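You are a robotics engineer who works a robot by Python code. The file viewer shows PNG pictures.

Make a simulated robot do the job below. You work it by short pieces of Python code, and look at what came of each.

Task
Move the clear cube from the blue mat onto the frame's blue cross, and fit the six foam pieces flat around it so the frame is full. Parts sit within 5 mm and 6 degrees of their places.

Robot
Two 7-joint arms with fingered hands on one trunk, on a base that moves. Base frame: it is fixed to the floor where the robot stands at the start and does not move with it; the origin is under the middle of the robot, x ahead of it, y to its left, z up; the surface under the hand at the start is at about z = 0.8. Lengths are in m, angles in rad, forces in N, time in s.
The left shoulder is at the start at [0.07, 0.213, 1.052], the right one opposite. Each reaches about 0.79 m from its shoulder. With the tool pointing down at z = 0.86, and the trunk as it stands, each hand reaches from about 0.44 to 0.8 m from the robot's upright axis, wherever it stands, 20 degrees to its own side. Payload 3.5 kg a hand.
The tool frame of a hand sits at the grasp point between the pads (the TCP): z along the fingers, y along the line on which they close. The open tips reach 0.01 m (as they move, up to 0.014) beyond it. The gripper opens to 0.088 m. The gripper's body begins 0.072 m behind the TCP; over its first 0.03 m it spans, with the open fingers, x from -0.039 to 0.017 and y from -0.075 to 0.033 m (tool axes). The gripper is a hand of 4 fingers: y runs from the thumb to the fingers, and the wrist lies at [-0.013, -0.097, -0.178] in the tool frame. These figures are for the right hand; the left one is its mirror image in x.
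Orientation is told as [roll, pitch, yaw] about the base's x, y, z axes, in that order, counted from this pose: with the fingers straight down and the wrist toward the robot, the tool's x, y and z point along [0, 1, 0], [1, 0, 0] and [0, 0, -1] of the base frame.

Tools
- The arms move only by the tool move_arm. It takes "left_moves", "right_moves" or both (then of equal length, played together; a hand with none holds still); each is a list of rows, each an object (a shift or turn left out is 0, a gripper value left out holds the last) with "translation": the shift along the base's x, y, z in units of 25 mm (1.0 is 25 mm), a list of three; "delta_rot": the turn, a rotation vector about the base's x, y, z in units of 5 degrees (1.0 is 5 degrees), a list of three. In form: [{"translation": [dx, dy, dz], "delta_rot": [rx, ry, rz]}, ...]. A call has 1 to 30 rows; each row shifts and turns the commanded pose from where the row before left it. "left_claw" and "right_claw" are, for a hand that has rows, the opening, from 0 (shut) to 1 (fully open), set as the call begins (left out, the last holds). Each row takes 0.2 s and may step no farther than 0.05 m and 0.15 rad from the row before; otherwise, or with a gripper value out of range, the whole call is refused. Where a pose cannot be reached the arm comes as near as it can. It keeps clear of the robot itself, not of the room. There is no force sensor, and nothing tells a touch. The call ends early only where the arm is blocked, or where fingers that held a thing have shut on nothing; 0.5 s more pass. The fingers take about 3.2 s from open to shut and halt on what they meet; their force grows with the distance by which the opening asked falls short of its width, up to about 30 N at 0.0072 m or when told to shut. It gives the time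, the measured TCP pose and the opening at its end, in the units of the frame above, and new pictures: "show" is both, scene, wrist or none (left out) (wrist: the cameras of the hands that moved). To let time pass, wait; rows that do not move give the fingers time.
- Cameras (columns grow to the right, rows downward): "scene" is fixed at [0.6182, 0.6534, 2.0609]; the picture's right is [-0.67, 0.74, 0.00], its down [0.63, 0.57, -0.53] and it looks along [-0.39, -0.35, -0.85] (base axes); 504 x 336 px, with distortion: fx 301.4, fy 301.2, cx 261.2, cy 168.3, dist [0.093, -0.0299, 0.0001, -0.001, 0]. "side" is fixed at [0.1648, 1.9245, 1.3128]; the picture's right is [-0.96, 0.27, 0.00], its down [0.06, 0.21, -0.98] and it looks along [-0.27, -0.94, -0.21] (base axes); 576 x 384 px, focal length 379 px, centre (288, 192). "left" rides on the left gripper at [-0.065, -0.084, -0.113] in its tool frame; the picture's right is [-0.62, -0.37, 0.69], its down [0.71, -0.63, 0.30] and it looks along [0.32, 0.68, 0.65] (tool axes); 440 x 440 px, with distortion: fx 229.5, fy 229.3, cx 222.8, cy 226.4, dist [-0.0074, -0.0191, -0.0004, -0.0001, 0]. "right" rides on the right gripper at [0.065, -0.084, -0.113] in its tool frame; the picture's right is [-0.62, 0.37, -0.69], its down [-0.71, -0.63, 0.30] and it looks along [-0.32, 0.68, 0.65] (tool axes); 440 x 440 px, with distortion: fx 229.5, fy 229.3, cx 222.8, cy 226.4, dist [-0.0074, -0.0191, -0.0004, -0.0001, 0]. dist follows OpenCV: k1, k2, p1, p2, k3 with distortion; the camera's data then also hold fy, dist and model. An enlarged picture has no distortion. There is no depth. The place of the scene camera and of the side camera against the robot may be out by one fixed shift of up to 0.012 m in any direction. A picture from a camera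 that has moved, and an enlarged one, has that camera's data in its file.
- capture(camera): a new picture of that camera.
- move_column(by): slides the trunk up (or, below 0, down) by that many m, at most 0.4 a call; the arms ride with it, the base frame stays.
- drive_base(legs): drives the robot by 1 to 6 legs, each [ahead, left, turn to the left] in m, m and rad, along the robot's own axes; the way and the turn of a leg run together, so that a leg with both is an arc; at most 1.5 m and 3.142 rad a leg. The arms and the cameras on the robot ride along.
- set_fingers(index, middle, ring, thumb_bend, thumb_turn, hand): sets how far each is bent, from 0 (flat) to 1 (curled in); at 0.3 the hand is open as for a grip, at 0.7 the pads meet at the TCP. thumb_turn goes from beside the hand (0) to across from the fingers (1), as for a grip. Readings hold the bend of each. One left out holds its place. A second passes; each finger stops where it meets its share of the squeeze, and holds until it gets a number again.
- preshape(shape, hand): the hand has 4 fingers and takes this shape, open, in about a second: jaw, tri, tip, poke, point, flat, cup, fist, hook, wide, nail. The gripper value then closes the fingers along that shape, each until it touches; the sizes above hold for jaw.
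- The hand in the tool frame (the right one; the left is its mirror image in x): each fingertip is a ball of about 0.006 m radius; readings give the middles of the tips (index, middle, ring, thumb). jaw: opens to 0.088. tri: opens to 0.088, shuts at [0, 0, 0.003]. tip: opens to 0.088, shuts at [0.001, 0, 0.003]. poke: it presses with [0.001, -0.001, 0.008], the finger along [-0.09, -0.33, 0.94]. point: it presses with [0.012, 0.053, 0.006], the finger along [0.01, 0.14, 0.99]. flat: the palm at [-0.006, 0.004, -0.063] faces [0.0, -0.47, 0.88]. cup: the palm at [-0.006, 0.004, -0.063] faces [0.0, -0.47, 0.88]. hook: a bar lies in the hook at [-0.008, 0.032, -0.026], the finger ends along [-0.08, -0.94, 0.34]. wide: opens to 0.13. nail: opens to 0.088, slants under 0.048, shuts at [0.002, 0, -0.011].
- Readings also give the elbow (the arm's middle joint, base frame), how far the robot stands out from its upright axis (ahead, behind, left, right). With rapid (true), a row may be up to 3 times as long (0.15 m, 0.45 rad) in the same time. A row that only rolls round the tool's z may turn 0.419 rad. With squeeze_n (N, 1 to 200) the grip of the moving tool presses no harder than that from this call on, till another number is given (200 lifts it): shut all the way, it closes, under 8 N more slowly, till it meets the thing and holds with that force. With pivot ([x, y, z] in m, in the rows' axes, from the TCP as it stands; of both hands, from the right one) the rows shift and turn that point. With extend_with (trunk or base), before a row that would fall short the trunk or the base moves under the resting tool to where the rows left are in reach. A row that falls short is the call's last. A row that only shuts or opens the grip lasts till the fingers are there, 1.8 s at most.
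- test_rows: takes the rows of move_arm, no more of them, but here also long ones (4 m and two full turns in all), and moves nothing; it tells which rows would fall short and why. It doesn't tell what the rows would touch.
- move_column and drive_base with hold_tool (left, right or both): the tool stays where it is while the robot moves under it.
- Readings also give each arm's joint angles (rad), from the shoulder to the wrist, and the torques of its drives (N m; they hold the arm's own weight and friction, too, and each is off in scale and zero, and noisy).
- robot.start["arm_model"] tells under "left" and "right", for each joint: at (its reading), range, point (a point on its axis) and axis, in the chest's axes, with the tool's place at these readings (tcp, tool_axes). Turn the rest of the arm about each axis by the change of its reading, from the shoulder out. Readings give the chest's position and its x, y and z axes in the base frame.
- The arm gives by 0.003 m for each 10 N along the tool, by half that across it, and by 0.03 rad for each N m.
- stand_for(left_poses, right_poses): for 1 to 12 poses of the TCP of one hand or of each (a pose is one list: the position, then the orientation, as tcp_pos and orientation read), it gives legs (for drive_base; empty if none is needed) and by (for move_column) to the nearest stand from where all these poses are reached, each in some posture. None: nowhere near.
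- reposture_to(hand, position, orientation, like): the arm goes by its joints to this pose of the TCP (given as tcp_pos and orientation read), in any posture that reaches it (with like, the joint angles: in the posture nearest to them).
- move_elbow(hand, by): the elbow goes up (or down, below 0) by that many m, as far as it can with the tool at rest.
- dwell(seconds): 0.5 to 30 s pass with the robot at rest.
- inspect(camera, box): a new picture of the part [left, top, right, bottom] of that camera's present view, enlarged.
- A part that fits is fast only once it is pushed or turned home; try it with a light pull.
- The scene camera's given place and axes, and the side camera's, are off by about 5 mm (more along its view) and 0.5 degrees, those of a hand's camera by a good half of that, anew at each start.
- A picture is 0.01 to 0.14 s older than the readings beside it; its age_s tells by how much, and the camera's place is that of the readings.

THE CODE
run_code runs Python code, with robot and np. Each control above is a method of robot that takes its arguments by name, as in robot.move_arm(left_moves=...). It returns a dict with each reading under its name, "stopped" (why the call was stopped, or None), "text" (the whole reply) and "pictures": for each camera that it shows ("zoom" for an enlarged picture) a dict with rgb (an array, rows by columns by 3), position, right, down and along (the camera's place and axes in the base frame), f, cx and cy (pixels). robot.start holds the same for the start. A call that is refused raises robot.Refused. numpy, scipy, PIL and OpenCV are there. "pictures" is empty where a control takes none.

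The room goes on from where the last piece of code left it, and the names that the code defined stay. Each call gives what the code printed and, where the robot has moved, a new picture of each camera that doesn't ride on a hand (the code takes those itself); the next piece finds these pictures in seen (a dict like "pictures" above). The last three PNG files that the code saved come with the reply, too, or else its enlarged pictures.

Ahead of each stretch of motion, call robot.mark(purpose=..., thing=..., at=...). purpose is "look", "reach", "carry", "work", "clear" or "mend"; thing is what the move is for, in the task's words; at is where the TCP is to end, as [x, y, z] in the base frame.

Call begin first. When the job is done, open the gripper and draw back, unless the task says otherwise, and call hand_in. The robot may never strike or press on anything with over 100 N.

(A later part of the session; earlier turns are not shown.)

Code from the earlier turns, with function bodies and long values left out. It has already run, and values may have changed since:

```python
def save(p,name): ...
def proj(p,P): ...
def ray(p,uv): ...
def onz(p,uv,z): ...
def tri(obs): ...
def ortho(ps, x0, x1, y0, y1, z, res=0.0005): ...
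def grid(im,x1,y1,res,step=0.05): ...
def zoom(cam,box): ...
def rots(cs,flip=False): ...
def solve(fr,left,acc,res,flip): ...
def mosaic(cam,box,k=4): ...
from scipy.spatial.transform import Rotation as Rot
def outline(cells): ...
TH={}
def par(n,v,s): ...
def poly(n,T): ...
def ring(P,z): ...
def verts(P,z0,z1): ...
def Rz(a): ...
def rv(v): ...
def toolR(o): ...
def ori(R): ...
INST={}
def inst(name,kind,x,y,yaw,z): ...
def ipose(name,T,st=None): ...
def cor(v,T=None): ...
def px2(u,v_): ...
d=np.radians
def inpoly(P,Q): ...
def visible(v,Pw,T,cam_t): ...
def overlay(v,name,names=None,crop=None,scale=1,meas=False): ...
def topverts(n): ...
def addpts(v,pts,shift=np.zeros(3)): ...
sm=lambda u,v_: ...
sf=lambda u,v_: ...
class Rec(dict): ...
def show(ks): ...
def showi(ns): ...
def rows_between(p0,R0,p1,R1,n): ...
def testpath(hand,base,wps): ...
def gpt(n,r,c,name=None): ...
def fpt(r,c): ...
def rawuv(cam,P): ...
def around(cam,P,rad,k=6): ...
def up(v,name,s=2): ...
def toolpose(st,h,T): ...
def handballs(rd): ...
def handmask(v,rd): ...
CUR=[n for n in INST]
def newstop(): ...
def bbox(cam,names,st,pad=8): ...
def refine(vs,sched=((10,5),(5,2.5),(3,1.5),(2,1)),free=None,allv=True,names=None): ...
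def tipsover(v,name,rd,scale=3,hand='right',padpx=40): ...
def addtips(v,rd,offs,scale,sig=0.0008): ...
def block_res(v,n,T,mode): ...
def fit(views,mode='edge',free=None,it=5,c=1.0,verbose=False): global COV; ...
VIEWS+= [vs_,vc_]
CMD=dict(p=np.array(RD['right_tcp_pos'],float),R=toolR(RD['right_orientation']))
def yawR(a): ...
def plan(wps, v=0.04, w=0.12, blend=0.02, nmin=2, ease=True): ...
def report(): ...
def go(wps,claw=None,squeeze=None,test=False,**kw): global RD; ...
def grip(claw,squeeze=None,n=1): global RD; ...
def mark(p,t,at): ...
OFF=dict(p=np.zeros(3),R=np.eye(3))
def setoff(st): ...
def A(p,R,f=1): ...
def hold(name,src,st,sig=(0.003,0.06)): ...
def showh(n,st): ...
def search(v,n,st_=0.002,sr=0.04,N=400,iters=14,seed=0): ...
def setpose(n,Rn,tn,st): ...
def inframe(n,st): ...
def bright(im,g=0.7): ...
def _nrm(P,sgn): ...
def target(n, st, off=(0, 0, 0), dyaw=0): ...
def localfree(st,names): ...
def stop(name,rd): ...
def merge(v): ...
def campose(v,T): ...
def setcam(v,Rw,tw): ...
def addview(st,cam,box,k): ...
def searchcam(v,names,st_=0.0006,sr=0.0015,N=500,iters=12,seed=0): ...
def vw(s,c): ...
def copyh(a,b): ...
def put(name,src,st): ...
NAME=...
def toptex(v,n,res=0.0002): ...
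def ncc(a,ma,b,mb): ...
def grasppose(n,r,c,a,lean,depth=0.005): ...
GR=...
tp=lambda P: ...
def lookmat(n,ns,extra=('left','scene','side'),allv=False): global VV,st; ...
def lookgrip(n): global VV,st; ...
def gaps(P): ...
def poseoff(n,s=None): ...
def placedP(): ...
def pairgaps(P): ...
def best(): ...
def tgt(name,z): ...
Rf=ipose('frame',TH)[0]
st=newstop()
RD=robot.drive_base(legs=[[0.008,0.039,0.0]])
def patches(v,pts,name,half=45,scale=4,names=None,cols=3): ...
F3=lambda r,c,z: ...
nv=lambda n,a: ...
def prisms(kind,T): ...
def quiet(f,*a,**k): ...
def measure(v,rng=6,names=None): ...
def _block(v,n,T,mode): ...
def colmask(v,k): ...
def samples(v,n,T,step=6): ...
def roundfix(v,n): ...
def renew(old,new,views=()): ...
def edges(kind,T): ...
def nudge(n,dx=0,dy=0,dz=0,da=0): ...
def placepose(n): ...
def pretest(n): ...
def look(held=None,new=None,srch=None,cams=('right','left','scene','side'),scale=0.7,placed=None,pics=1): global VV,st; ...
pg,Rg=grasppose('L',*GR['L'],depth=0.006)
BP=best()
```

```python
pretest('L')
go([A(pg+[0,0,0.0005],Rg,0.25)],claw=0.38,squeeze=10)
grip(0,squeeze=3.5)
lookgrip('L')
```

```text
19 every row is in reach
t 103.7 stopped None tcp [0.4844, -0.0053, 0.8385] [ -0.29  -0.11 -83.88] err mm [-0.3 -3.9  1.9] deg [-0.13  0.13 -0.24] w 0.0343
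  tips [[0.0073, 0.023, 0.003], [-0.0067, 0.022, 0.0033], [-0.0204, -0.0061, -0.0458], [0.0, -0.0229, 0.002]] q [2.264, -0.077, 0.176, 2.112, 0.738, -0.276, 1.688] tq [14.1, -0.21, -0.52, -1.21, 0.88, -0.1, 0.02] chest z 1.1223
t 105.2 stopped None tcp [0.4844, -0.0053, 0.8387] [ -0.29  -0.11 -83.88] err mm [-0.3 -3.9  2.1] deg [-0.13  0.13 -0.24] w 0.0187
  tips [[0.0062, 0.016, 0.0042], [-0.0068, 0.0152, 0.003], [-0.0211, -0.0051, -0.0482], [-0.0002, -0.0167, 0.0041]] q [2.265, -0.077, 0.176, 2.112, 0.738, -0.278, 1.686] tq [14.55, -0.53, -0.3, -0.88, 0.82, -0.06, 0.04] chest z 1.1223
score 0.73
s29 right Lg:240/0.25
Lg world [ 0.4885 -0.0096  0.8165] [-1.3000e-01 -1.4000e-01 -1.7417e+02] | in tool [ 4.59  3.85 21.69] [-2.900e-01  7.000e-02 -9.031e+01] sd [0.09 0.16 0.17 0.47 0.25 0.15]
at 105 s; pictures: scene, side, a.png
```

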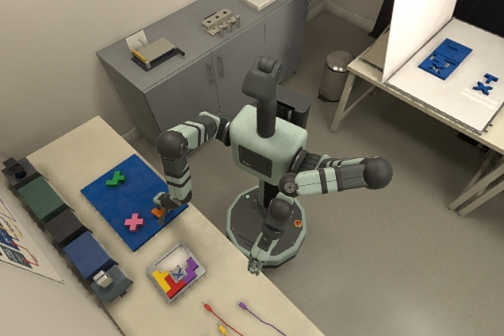

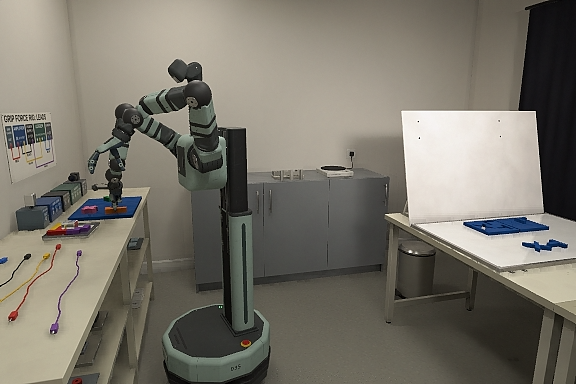

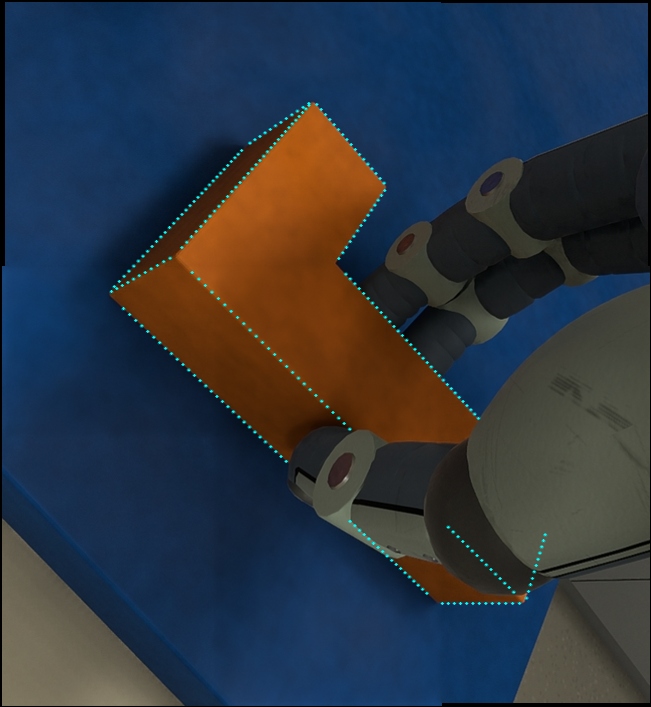

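```python
BP['L']=np.array([-0.2,-0.3,0.0])
p,R=tgt('Lg',0); mark('carry',NAME['L'],p)
OFF['p']=np.array([0.0004,0.0025,-0.0014]); OFF['R']=rv(d([-0.25,-0.5,0.4]))
go([(CMD['p']+[0,0,0.05],CMD['R'],0.6),A(p+[0,0,0.06],R),A(p+[0,0,0.0145],R,0.4)],blend=0.02,w=0.138)
look('Lg','Lh1',srch=(0.0007,0.03),pics=3)
```

```text
t 111.0 stopped None tcp [0.5862, 0.1684, 0.8461] [-0.29  0.   84.91] err mm [ 0.6 -3.4  0.9] deg [-0.06  0.31 -0.72] w 0.0196
  tips [[0.0069, 0.0156, 0.0037], [-0.0068, 0.0152, 0.003], [-0.0207, -0.0057, -0.0523], [-0.0002, -0.0167, 0.0041]] q [2.124, 0.291, 0.099, 1.595, -0.443, -0.408, -1.278] tq [18.28, -1.76, 2.56, -2.63, -0.82, 0.21, 0.0] chest z 1.1216
score 0.66
mono Lh1 off its place: mm [ 0.27 -1.17 14.12] deg [ 0.54 -1.48 -0.52]
s30 right Tq:9/0.80 Lh1:237/0.24 Wp:146/0.15 Yp:41/0.45 Cq:19/0.08 frame:55/0.27
s30 left Tq:130/0.11 Wp:125/0.33 Yp:163/0.17 Cq:147/0.13 frame:11/0.26
s30 scene Tq:58/0.27 Lh1:60/0.29 Wp:55/0.15 Yp:64/0.12 Cq:22/0.12
s30 side Tq:41/0.18 Lh1:57/0.21 Wp:49/0.22 Yp:21/0.09 Cq:47/0.11 frame:15/0.14
Lh1 world [0.5812 0.1723 0.8249] [ 0.36 -1.31 -5.5 ] | in tool [ 4.39  3.56 21.47] [  0.36  -1.1  -90.39] sd [0.07 0.12 0.12 0.31 0.19 0.11]
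Lh1 off its place: mm [ 0.13 -1.51 14.41] deg [ 0.36 -1.31 -0.43]
{'TY': 0.96, '#T': 1.32, 'CT': 0.11, 'TW': 0.83, '#Y': 0.1, '#L': -0.77, 'CW': 1.19, '#W': 0.37}
OFF [ 0.42  3.34 -1.12] [ 0.05 -0.38  0.74]
at 111 s; pictures: scene, side, a.png, b.png, c.png
```

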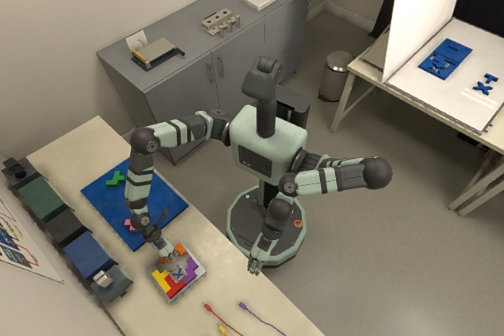

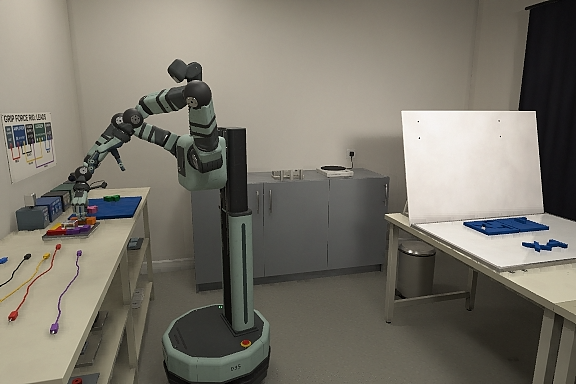

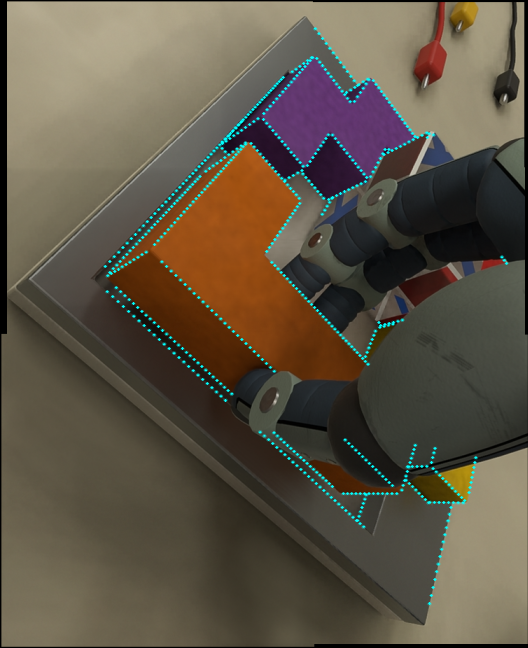

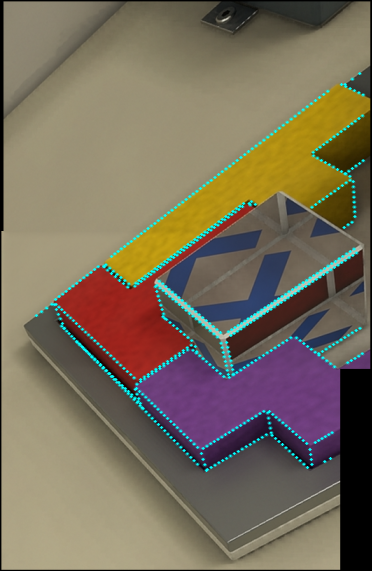

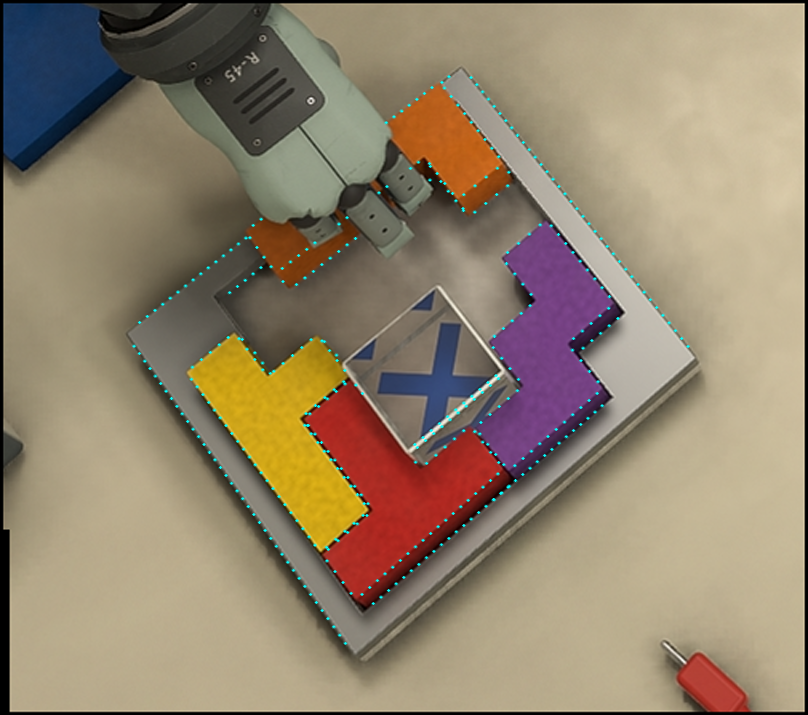

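```python
go([A(*target('Lh1',st,(0.0006,0.0007,0.011)),0.07),A(*target('Lh1',st,(0.0005,0.0005,0.006)),0.1),A(*target('Lh1',st,(-0.0003,-0.0005,0.0004)),0.1)],blend=0.001,ease=False)
look('Lh1','Lh2')
```

```text
t 112.4 stopped None tcp [0.5878, 0.1698, 0.8331] [ 0.97 -0.17 85.26] err mm [ 2.  -3.1  2. ] deg [ 0.47  0.21 -0.8 ] w 0.0196
  tips [[0.0069, 0.0156, 0.0037], [-0.0068, 0.0152, 0.003], [-0.0207, -0.0057, -0.0523], [-0.0002, -0.0167, 0.0041]] q [2.072, 0.291, 0.112, 1.546, -0.454, -0.429, -1.272] tq [17.97, -2.44, 3.09, -2.79, -0.82, 0.16, 0.05] chest z 1.1216
mono Lh2 off its place: mm [0.74 0.13 0.65] deg [ 0.71 -0.28 -0.19]
s31 right Lh2:186/0.27 Wp:149/0.15 Yp:41/0.36 Cq:13/0.18 frame:28/0.05
s31 left Tq:131/0.12 Wp:122/0.31 Yp:163/0.17 Cq:147/0.12 frame:10/0.25
s31 scene Tq:58/0.28 Lh2:61/0.14 Wp:55/0.17 Yp:64/0.12 Cq:22/0.11
s31 side Tq:41/0.20 Lh2:26/0.27 Wp:51/0.21 Yp:21/0.10 Cq:44/0.10 frame:8/0.12
Lh2 world [0.5818 0.1736 0.8113] [ 0.32  0.02 -5.1 ] | in tool [ 4.36  3.59 21.56] [  0.23  -1.01 -90.37] sd [0.09 0.14 0.13 0.38 0.22 0.14]
Lh2 off its place: mm [ 0.66 -0.17  0.89] deg [ 0.32  0.02 -0.02]
{'TY': 0.96, '#T': 1.32, 'CT': 0.11, 'TW': 0.83, '#Y': 0.1, '#L': 0.95, 'CW': 1.19, '#W': 0.37}
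OFF [-0.48  3.29 -1.68] [-0.4  -0.28  0.79]
at 112 s; pictures: scene, side, a.png
```

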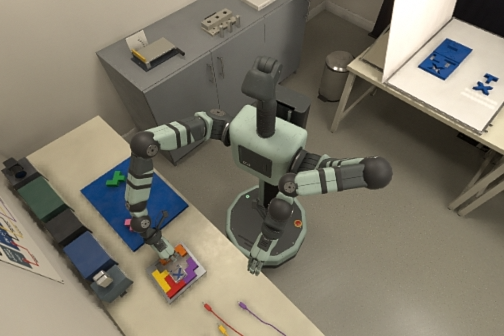

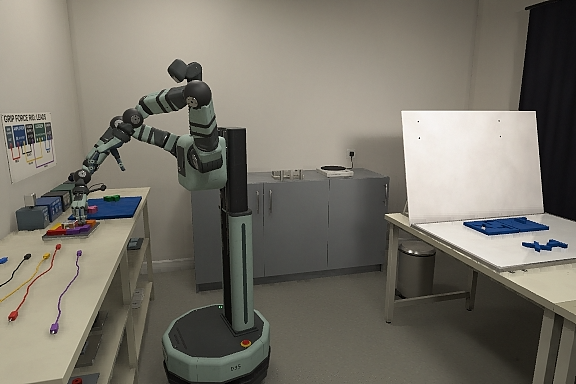

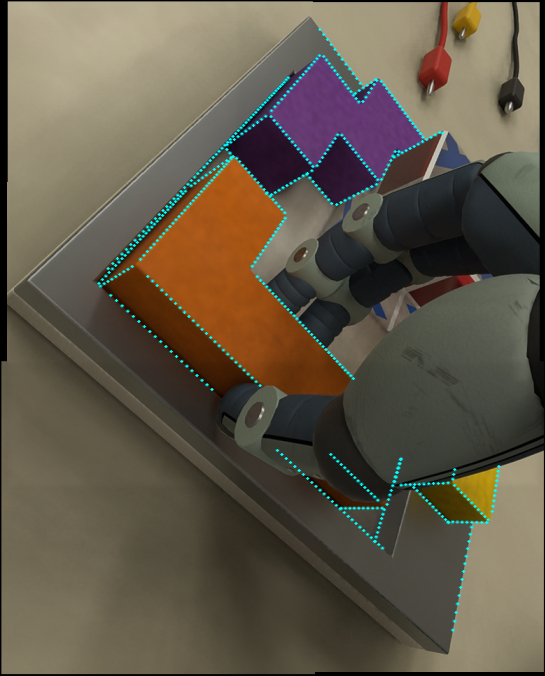

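```python
nudge('Lh2',-1.45,-0.7,-0.7,0)
mark('clear',NAME['L'],CMD['p']+[0,0,0.05]); grip(0.37)
put('Lp','Lh2',st); TH['Lpx']-=0.0014; TH['Lpy']-=0.0006; look(placed='Lp',srch=(0.0007,0.015)); BP=best()
```

```text
t 112.9 stopped None tcp [0.5839, 0.1689, 0.8317] [ 0.97 -0.17 85.26] err mm [-0.4 -3.5  1.3] deg [ 0.47  0.21 -0.8 ] w 0.0196
  tips [[0.0069, 0.0156, 0.0037], [-0.0068, 0.0152, 0.003], [-0.0207, -0.0057, -0.0523], [-0.0002, -0.0167, 0.0041]] q [2.073, 0.291, 0.108, 1.557, -0.454, -0.424, -1.276] tq [18.15, -1.56, 2.59, -2.31, -0.8, -0.04, 0.02] chest z 1.1216
t 114.3 stopped None tcp [0.5838, 0.1688, 0.8316] [ 0.97 -0.17 85.26] err mm [-0.5 -3.6  1.2] deg [ 0.47  0.21 -0.8 ] w 0.0304
  tips [[0.007, 0.0217, 0.0042], [-0.0067, 0.0221, 0.0031], [-0.0208, -0.0065, -0.0463], [0.0005, -0.0232, 0.0037]] q [2.073, 0.291, 0.108, 1.557, -0.454, -0.424, -1.276] tq [18.02, -2.11, 2.81, -2.7, -0.78, 0.08, 0.04] chest z 1.1216
score 0.61
mono Lp off its place: mm [-1.23 -1.38  0.  ] deg [ 0.    0.   -0.51]
s32 right Lp:146/0.50 Wp:158/0.21 Yp:37/0.39 Cq:6/0.08 frame:53/0.30
s32 left Tq:131/0.12 Wp:123/0.32 Yp:163/0.17 Cq:147/0.13 frame:11/0.21
s32 scene Tq:58/0.27 Lp:61/0.19 Wp:55/0.18 Yp:65/0.12 Cq:22/0.11
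s32 side Tq:41/0.19 Lp:29/0.24 Wp:51/0.23 Yp:21/0.10 Cq:44/0.10 frame:7/0.12
Lp off its place: mm [-1.05 -1.1   0.  ] deg [ 0.    0.   -0.04]
{'TY': 0.96, '#T': 1.32, 'CT': 0.11, 'TW': 0.83, '#Y': 0.1, '#L': 0.02, 'CW': 1.19, '#W': 0.37}
OFF [ 0.01  3.41 -1.69] [-0.4  -0.28  0.76]
{'T': [-0.37, -0.74, 0.92], 'L': [-1.05, -1.1, -0.04], 'W': [-0.28, 0.33, 0.63], 'Y': [0.35, -0.42, 0.88], 'C': [0.09, -0.43, 0.07], 'F': [0.08, -0.56, 0.17], 'X': [-0.06, -0.47, -0.19]}
{'TY': 0.96, '#T': 1.32, 'CT': 0.11, 'TW': 0.83, '#Y': 0.1, 'FY': 0.64, '#F': 0.62, 'FL': 1.43, 'FX': 1.0, '#L': 0.02, 'CW': 1.19, '#W': 0.37, 'WX': 0.81, 'LX': 1.59, '#X': 1.05, 'CF': 1.14, 'CX': 1.04}
at 114 s; pictures: scene, side, a.png
```

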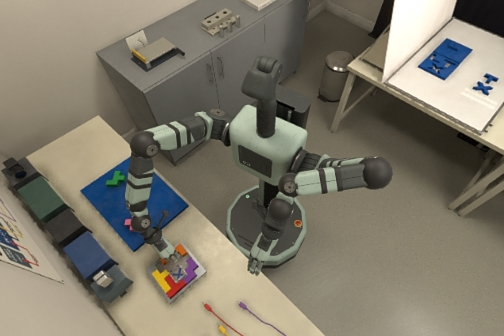

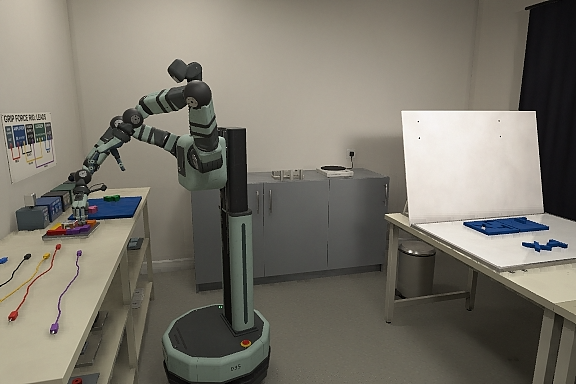

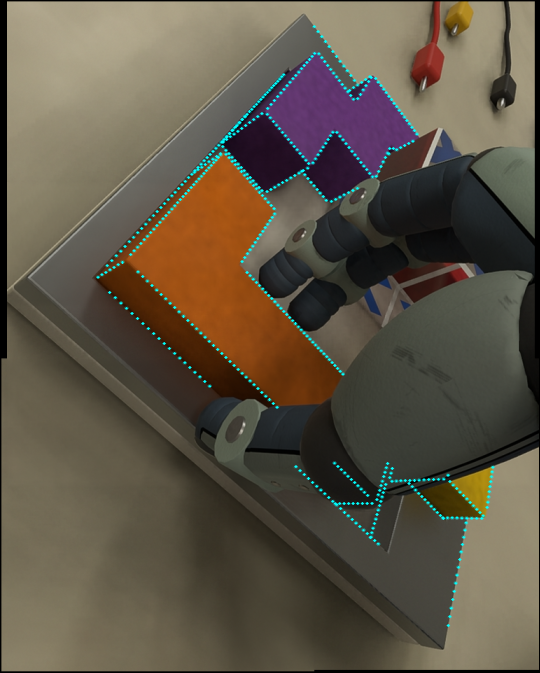

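```python
pg,Rg=grasppose('X',*GR['X'],depth=0.005)
mark('reach',NAME['X'],pg)
OFF['p']=np.array([0.0005,0.004,-0.0015]); OFF['R']=rv(d([-0.3,-0.1,0.5]))
go([(CMD['p']+[0,-0.002,0.052],CMD['R'],0.55),A(pg+[0,0,0.05],Rg),A(pg+[0,0,0.024],Rg,0.4)],blend=0.015,claw=1,squeeze=10)
lookmat('X',['X0','F0','mat'],allv=True); BP=best()
```

```text
t 117.9 stopped None tcp [0.61, -0.0491, 0.8638] [18.16  0.17 45.09] err mm [ 0.3 -2.2  2.2] deg [ 0.29  0.34 -0.56] w 0.0817
  tips [[0.0072, 0.0464, 0.0026], [-0.007, 0.0487, 0.0042], [-0.0208, -0.0065, -0.0463], [0.0006, -0.0497, 0.0011]] q [2.236, 0.817, -0.077, 1.438, -0.389, -0.661, -0.956] tq [14.81, -7.07, 4.16, -2.73, -0.77, 0.11, 0.05] chest z 1.122
score 0.87
s33 right X0:196/0.15 mat:56/0.50
s33 left Tq:132/0.11 Wp:128/0.23 Yp:164/0.10 Cq:148/0.09 frame:11/0.06
s33 scene Tq:57/0.26 Lp:91/0.13 Wp:54/0.11 Yp:67/0.11 Cq:22/0.12
s33 side Tq:41/0.20 Lp:43/0.21 Wp:50/0.20 Yp:21/0.09 Cq:48/0.12 frame:7/0.10
Tq off its place: mm [-0.4  -0.72  0.  ] deg [0.   0.   0.88]
Lp off its place: mm [-1.08 -1.06  0.  ] deg [ 0.    0.   -0.05]
Wp off its place: mm [-0.31  0.35  0.  ] deg [0.   0.   0.63]
Yp off its place: mm [ 0.34 -0.41  0.  ] deg [0.   0.   0.88]
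Cq off its place: mm [ 0.09 -0.42  0.  ] deg [0.   0.   0.07]
hand from grasp pose mm [ 1.59  0.09 24.8 ] deg [-0.01  0.25 -0.06] OFF [-0.56  2.81 -2.3 ]
{'T': [-0.4, -0.72, 0.88], 'L': [-1.08, -1.06, -0.05], 'W': [-0.31, 0.35, 0.63], 'Y': [0.34, -0.41, 0.88], 'C': [0.09, -0.42, 0.07], 'F': [0.07, -0.55, 0.16], 'X': [-0.08, -0.46, -0.19]}
{'TY': 0.98, '#T': 1.32, 'CT': 0.15, 'TW': 0.85, '#Y': 0.12, 'FY': 0.65, '#F': 0.62, 'FL': 1.4, 'FX': 1.01, '#L': 0.04, 'CW': 1.22, '#W': 0.36, 'WX': 0.83, 'LX': 1.57, '#X': 1.04, 'CF': 1.14, 'CX': 1.05}
at 121 s; pictures: scene, side, a.png
```

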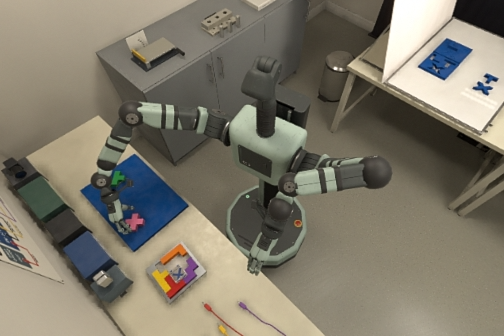

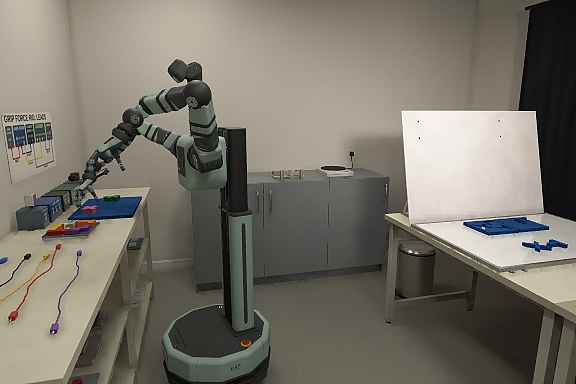

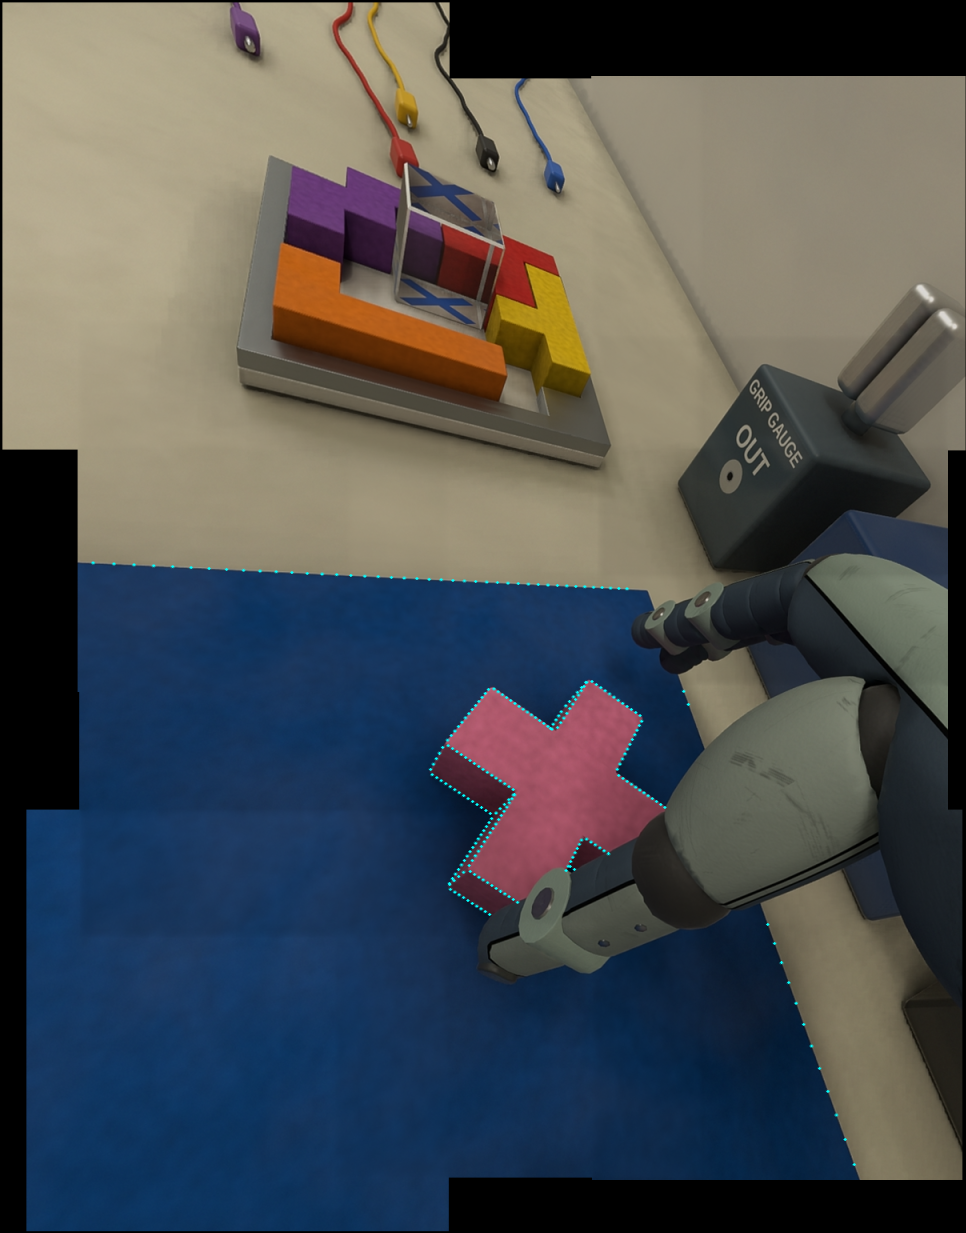

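```python
pretest('X')
pg=pg+Rg@[0,-0.0008,0]
go([A(pg,Rg,0.25)])
lookmat('X',['X0','mat'],extra=())
Rt,tt=toolpose(st,'right',TH); Ro,to=ipose('X0',TH)
for q in ([0.007,0.042,0.0033],[-0.007,0.041,0.0033],[0,-0.041,0.003]): print(np.round(Ro.T@(Rt@q+tt-to)*1000,1))
v=addview(st,'right',[150,185,290,300],5); VIEWS.pop(); tipsover(v,'a.png',RD,2,padpx=80)
```

```text
11 every row is in reach
t 124.2 stopped None tcp [0.6074, -0.0519, 0.8391] [18.16  0.23 45.21] err mm [-0.6 -3.3  2.3] deg [ 0.24  0.62 -0.51] w 0.0817
  tips [[0.0071, 0.0487, 0.0036], [-0.007, 0.0487, 0.0042], [-0.0208, -0.0065, -0.0463], [0.0006, -0.0497, 0.0011]] q [2.15, 0.827, -0.049, 1.41, -0.412, -0.635, -0.976] tq [14.49, -5.66, 4.08, -2.96, -0.91, 0.05, 0.03] chest z 1.122
score 0.83
s34 right X0:210/0.22 mat:42/0.72
hand from grasp pose mm [-0.42  0.18 -0.09] deg [ 0.02  0.3  -0.02] OFF [-0.13  2.98 -2.22]
[41.7  4.9 20.3]
[40.6 -8.4 15.9]
[-41.4  -1.8  18.7]
at 127 s; pictures: scene, side, a.png
```

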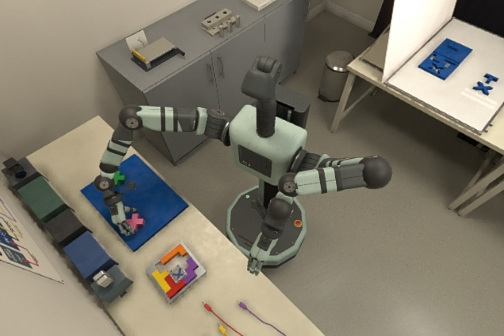

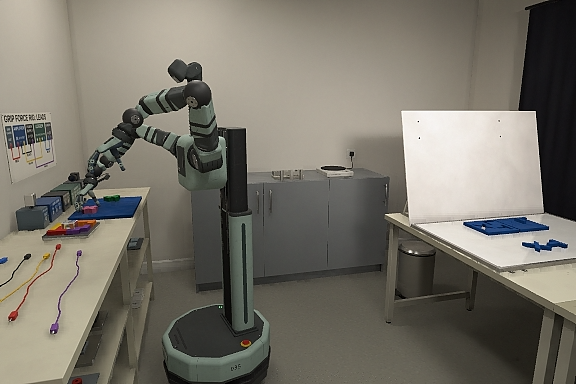

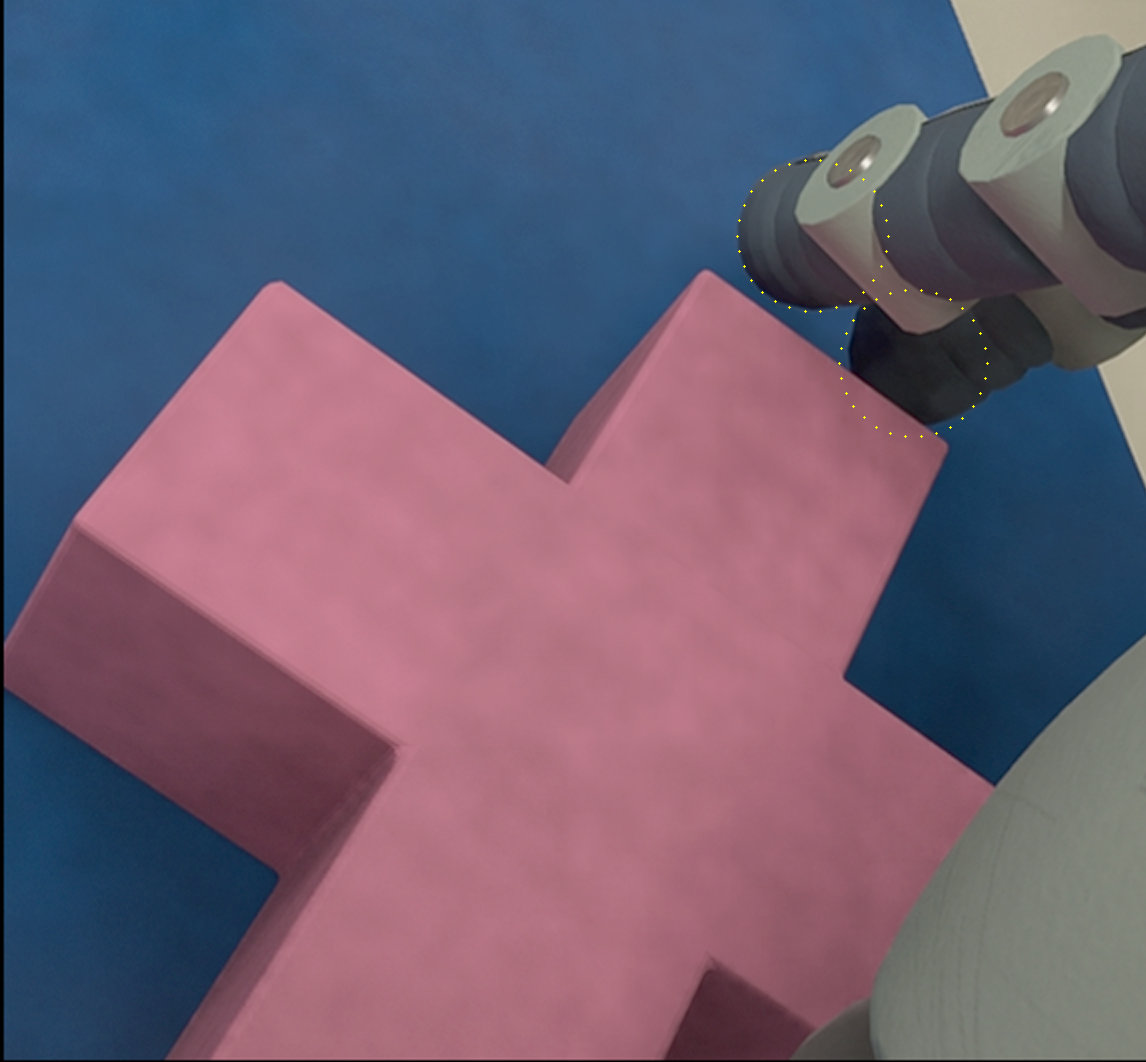

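```python
grip(0,squeeze=3.5)
lookgrip('X'); up(around('side',np.array(RD['right_tcp_pos']),20),'b.png')
```

```text
t 130.4 stopped None tcp [0.6075, -0.0519, 0.8394] [18.28  0.23 45.09] err mm [-0.5 -3.3  2.6] deg [ 0.32  0.7  -0.62] w 0.0733
  tips [[0.0069, 0.0444, 0.0043], [-0.0068, 0.0404, 0.0028], [-0.0214, -0.0058, -0.0488], [0.0, -0.0418, 0.003]] q [2.15, 0.827, -0.049, 1.41, -0.412, -0.635, -0.974] tq [14.3, -6.15, 3.76, -2.78, -0.78, -0.02, 0.05] chest z 1.122
score 0.82
s35 right Xg:232/0.20
Xg world [ 0.6059 -0.0504  0.8182] [-2.000e-02  3.500e-01  4.505e+01] | in tool [-4.22 -0.52 21.03] [-18.27   0.13  -0.07] sd [0.1  0.14 0.18 0.21 0.32 0.1 ]
at 130 s; pictures: scene, side, a.png, b.png
```

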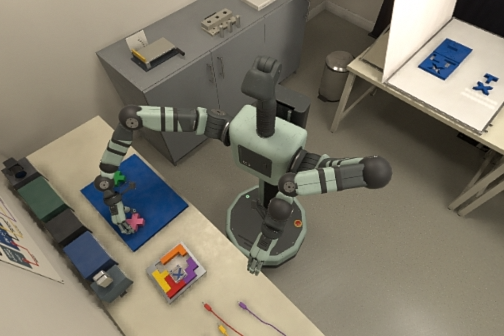

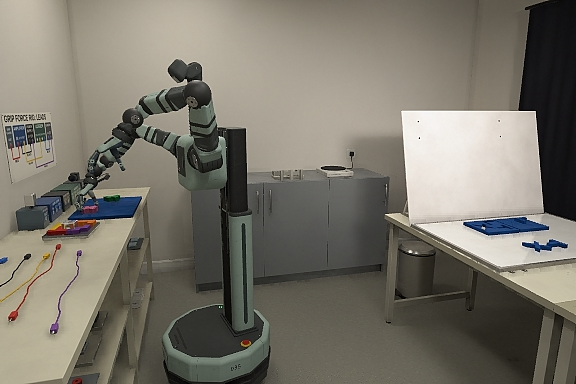

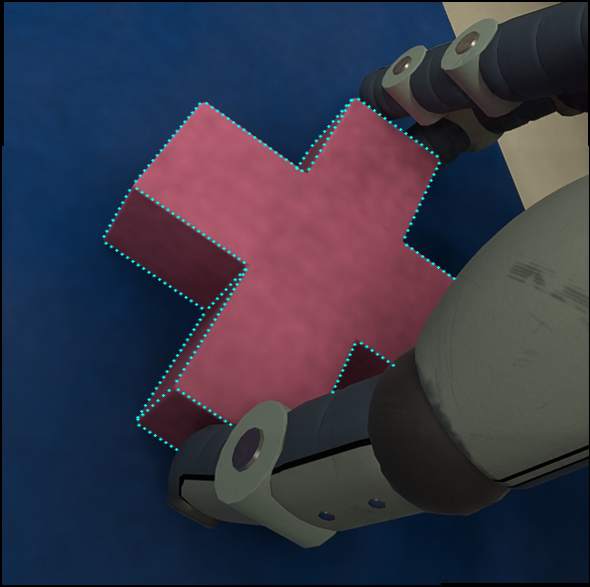

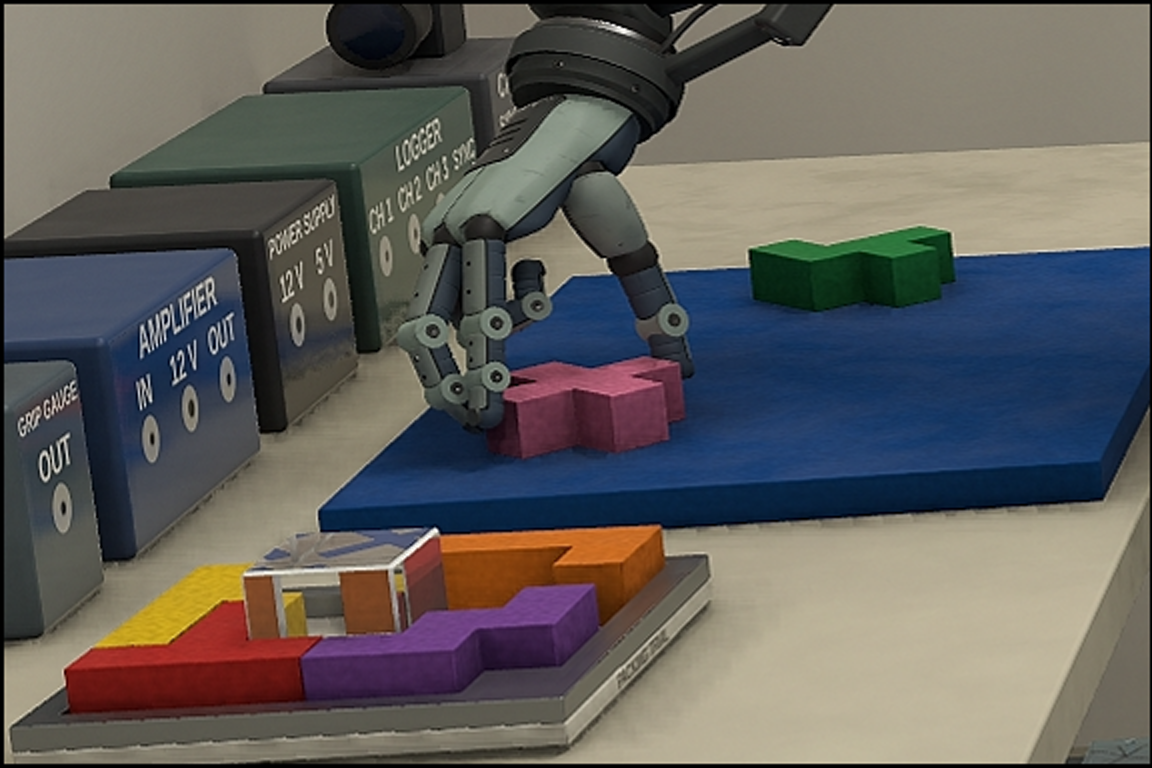

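```python
p,R=tgt('Xg',0); mark('carry',NAME['X'],p)
OFF['p']=np.array([0.0005,0.0035,-0.0010]); OFF['R']=rv(d([-0.1,0,0.45])); away=Rf@[-0.005,-0.005,0]
go([(CMD['p']+[0,0,0.042],CMD['R'],0.4),A(p+away+[0,-0.015,0.055],R,0.8),A(p+away+[0,0,0.031],R,0.3)],blend=0.015)
look('Xg','Xh1',srch=(0.0007,0.03),pics=3)
```

```text
t 134.6 stopped None tcp [0.5753, 0.2109, 0.8641] [18.33 -0.11 -5.33] err mm [-0.2 -2.4  2.3] deg [ 0.17  0.02 -0.55] w 0.0722
  tips [[0.0069, 0.0444, 0.0043], [-0.0069, 0.0389, 0.0025], [-0.0217, -0.0057, -0.0509], [0.0, -0.0418, 0.003]] q [2.248, 0.131, 0.426, 2.018, 0.401, 0.443, 0.469] tq [15.27, 0.06, 3.01, -1.94, -0.1, 0.65, 0.02] chest z 1.1225
score 0.73
mono Xh1 off its place: mm [-4.68 -5.43 32.02] deg [-0.39 -0.    0.19]
s36 right Xh1:232/0.25 Tq:62/0.10 Lp:73/0.53 Wp:226/0.45 Yp:73/0.06 Cq:174/0.25 frame:79/0.25
s36 left Xh1:62/0.27 Tq:129/0.09 Wp:123/0.20 Yp:138/0.13 Cq:134/0.13 frame:8/0.07
s36 scene Xh1:65/0.21 Tq:57/0.26 Lp:19/0.13 Wp:52/0.15 Yp:67/0.12 Cq:22/0.13
s36 side Xh1:61/0.22 Tq:41/0.23 Lp:16/0.35 Wp:51/0.23 Yp:21/0.11 Cq:46/0.11 frame:7/0.09
Xh1 world [0.5751 0.2124 0.8426] [-0.49  0.02 -4.86] | in tool [-4.74 -0.99 21.03] [-18.86   0.26   0.38] sd [0.07 0.09 0.11 0.15 0.21 0.08]
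Xh1 off its place: mm [-4.68 -5.46 32.08] deg [-0.49  0.02  0.21]
{'TY': 0.98, '#T': 1.32, 'CT': 0.15, 'TW': 0.85, '#Y': 0.12, '#L': 0.04, 'CW': 1.22, '#W': 0.36, 'WX': -3.86, 'LX': -3.56, '#X': -3.57, 'CX': 5.84}
OFF [-0.41  3.14 -2.23] [-0.21 -0.03  0.53]
at 135 s; pictures: scene, side, a.png, b.png, c.png
```

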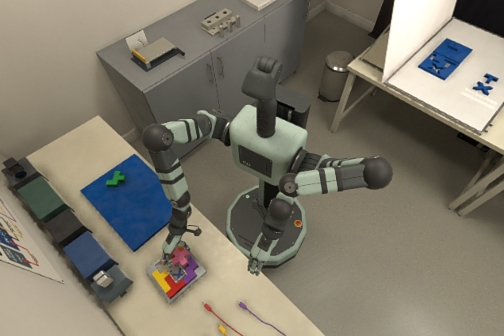

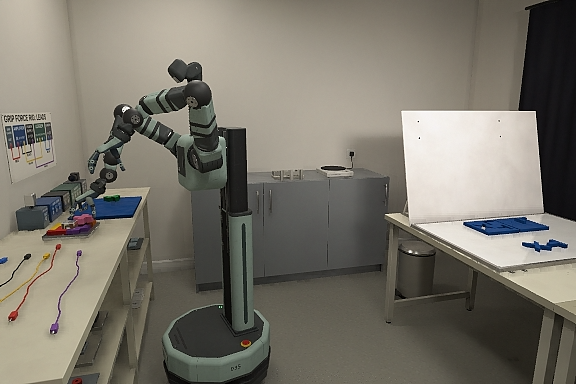

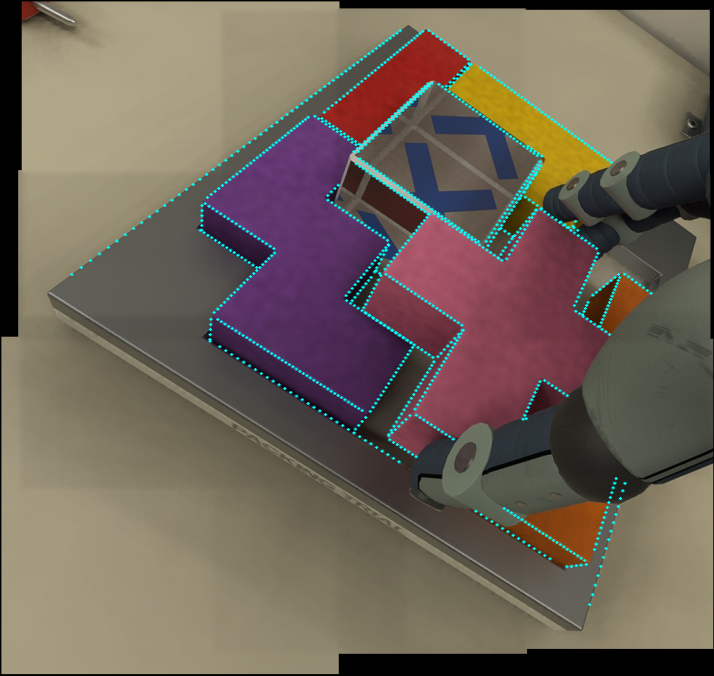

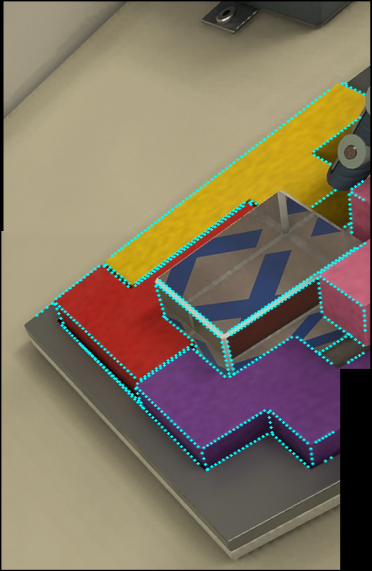

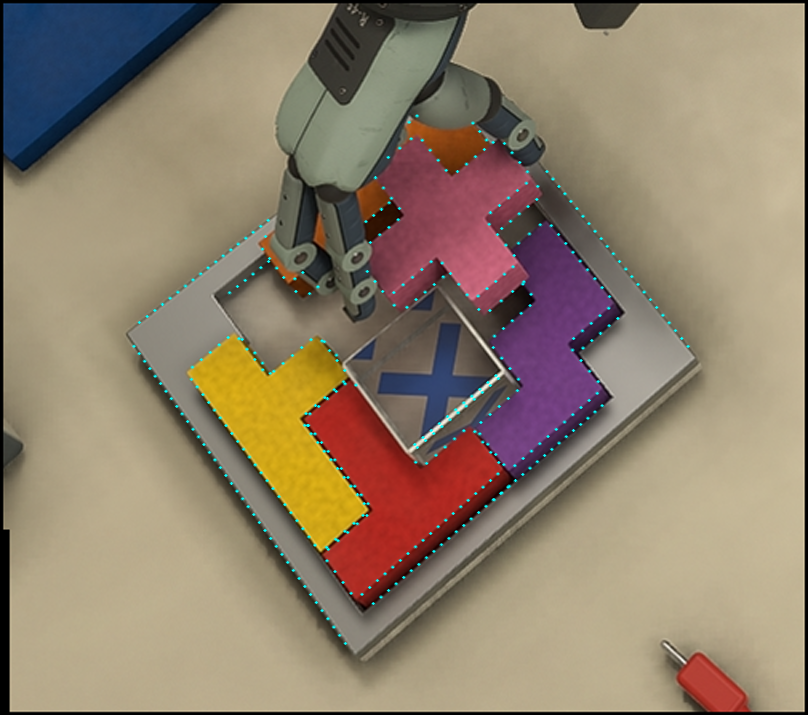

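```python
BP['X']=np.array([0.0,-0.65,0.0])
go([A(*tgt('Xh1',0.0258),0.12)])
look('Xh1','Xh2')
```

```text
t 135.7 stopped None tcp [0.5804, 0.2149, 0.859] [19.08  0.   -5.33] err mm [-0.1 -2.6  3.5] deg [ 0.44  0.13 -0.34] w 0.0722
  tips [[0.0069, 0.0444, 0.0043], [-0.0069, 0.0389, 0.0025], [-0.0217, -0.0057, -0.0509], [0.0, -0.0418, 0.003]] q [2.22, 0.129, 0.424, 1.988, 0.386, 0.445, 0.461] tq [15.79, -0.57, 2.95, -2.11, -0.15, 0.51, 0.01] chest z 1.1225
mono Xh2 off its place: mm [-0.28 -0.37 26.19] deg [0.26 0.35 0.11]
s37 right Xh2:231/0.27 Tq:65/0.16 Lp:78/0.54 Wp:214/0.55 Yp:63/0.15 Cq:163/0.23 frame:83/0.30
s37 left Xh2:91/0.45 Tq:127/0.07 Wp:124/0.27 Yp:121/0.13 Cq:122/0.11 frame:10/1.85
s37 scene Xh2:59/0.11 Tq:57/0.23 Lp:18/0.22 Wp:55/0.20 Yp:67/0.11 Cq:22/0.14
s37 side Xh2:59/0.27 Tq:41/0.20 Lp:14/0.55 Wp:49/0.22 Yp:21/0.09 Cq:36/0.14 frame:7/0.10
Xh2 world [0.58   0.217  0.8367] [ 0.23  0.14 -4.92] | in tool [-4.76 -0.99 21.02] [-18.84   0.21   0.32] sd [0.07 0.09 0.11 0.18 0.2  0.1 ]
Xh2 off its place: mm [-0.23 -0.41 26.19] deg [0.23 0.14 0.14]
{'TY': 0.98, '#T': 1.32, 'CT': 0.15, 'TW': 0.85, '#Y': 0.12, '#L': 0.04, 'CW': 1.22, '#W': 0.36, 'WX': 0.61, 'LX': 1.54, '#X': 0.89, 'CX': 0.89}
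OFF [-0.27  2.93 -2.62] [-0.43 -0.17  0.31]
at 136 s; pictures: scene, side, a.png
```

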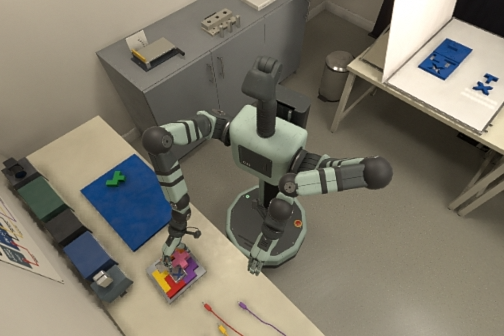

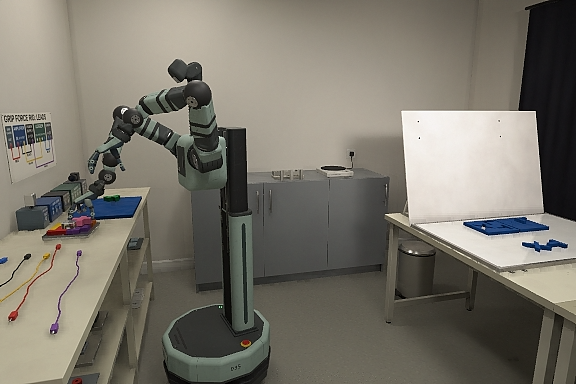

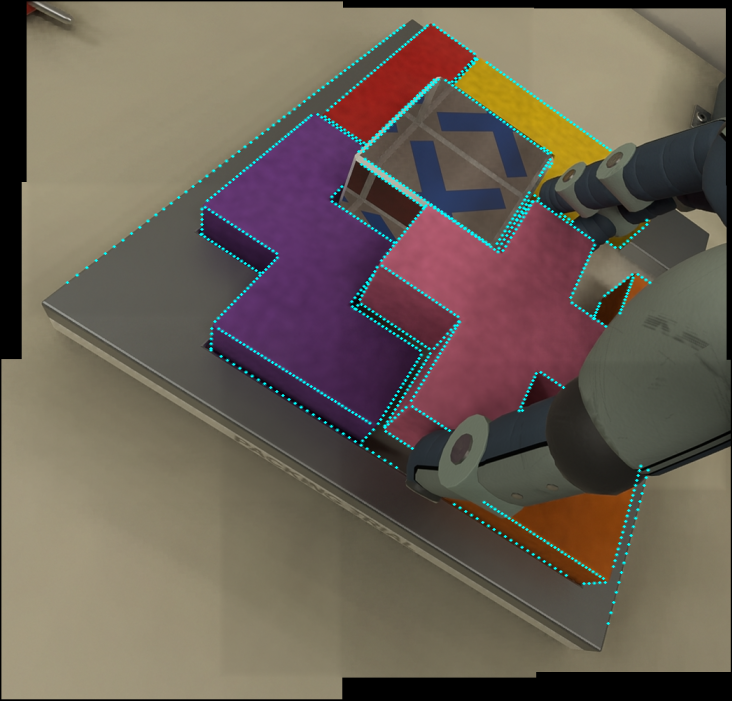

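```python
go([A(*target('Xh2',st,(0.0001,-0.00065,0.0243),0.05),0.1),A(*target('Xh2',st,(0.0002,-0.0005,0.0105),0.05),0.12)],blend=0.0005)
look('Xh2','Xh3',pics=3)
```

```text
t 137.2 stopped None tcp [0.5807, 0.2134, 0.8429] [18.56 -0.34 -5.33] err mm [-0.2 -4.1  3.1] deg [ 0.13 -0.04 -0.25] w 0.0722
  tips [[0.0069, 0.0444, 0.0043], [-0.0069, 0.0389, 0.0025], [-0.0217, -0.0057, -0.0509], [0.0, -0.0418, 0.003]] q [2.175, 0.115, 0.415, 1.97, 0.38, 0.482, 0.459] tq [15.9, -0.64, 3.06, -2.03, -0.09, 0.63, 0.04] chest z 1.1225
mono Xh3 off its place: mm [-0.26 -1.22 10.7 ] deg [-0.21 -0.01  0.15]
s38 right Xh3:207/0.34 Tq:64/0.10 Lp:94/0.63 Wp:249/0.57 Yp:56/0.13 Cq:207/0.17 frame:78/0.12
s38 left Xh3:50/0.96 Tq:128/0.08 Wp:124/0.22 Yp:135/0.12 Cq:136/0.11 frame:12/0.05
s38 scene Xh3:43/0.09 Tq:57/0.26 Lp:19/0.22 Wp:55/0.25 Yp:67/0.11 Cq:22/0.14
s38 side Xh3:37/0.21 Tq:40/0.18 Lp:14/0.32 Wp:51/0.19 Yp:21/0.08 Cq:27/0.10 frame:7/0.11
Xh3 world [0.58   0.2162 0.8211] [-0.12 -0.2  -4.86] | in tool [-4.74 -0.97 21.06] [-18.76   0.24   0.38] sd [0.09 0.1  0.12 0.22 0.23 0.13]
Xh3 off its place: mm [-0.18 -1.21 10.63] deg [-0.12 -0.2   0.21]
{'TY': 0.98, '#T': 1.32, 'CT': 0.15, 'TW': 0.85, '#Y': 0.12, '#L': 0.04, 'CW': 1.22, '#W': 0.36, 'WX': 0.64, 'LX': 0.69, '#X': 0.93, 'CX': 1.34}
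OFF [ 0.26  3.55 -2.79] [-0.21  0.01  0.22]
at 137 s; pictures: scene, side, a.png, b.png, c.png
```

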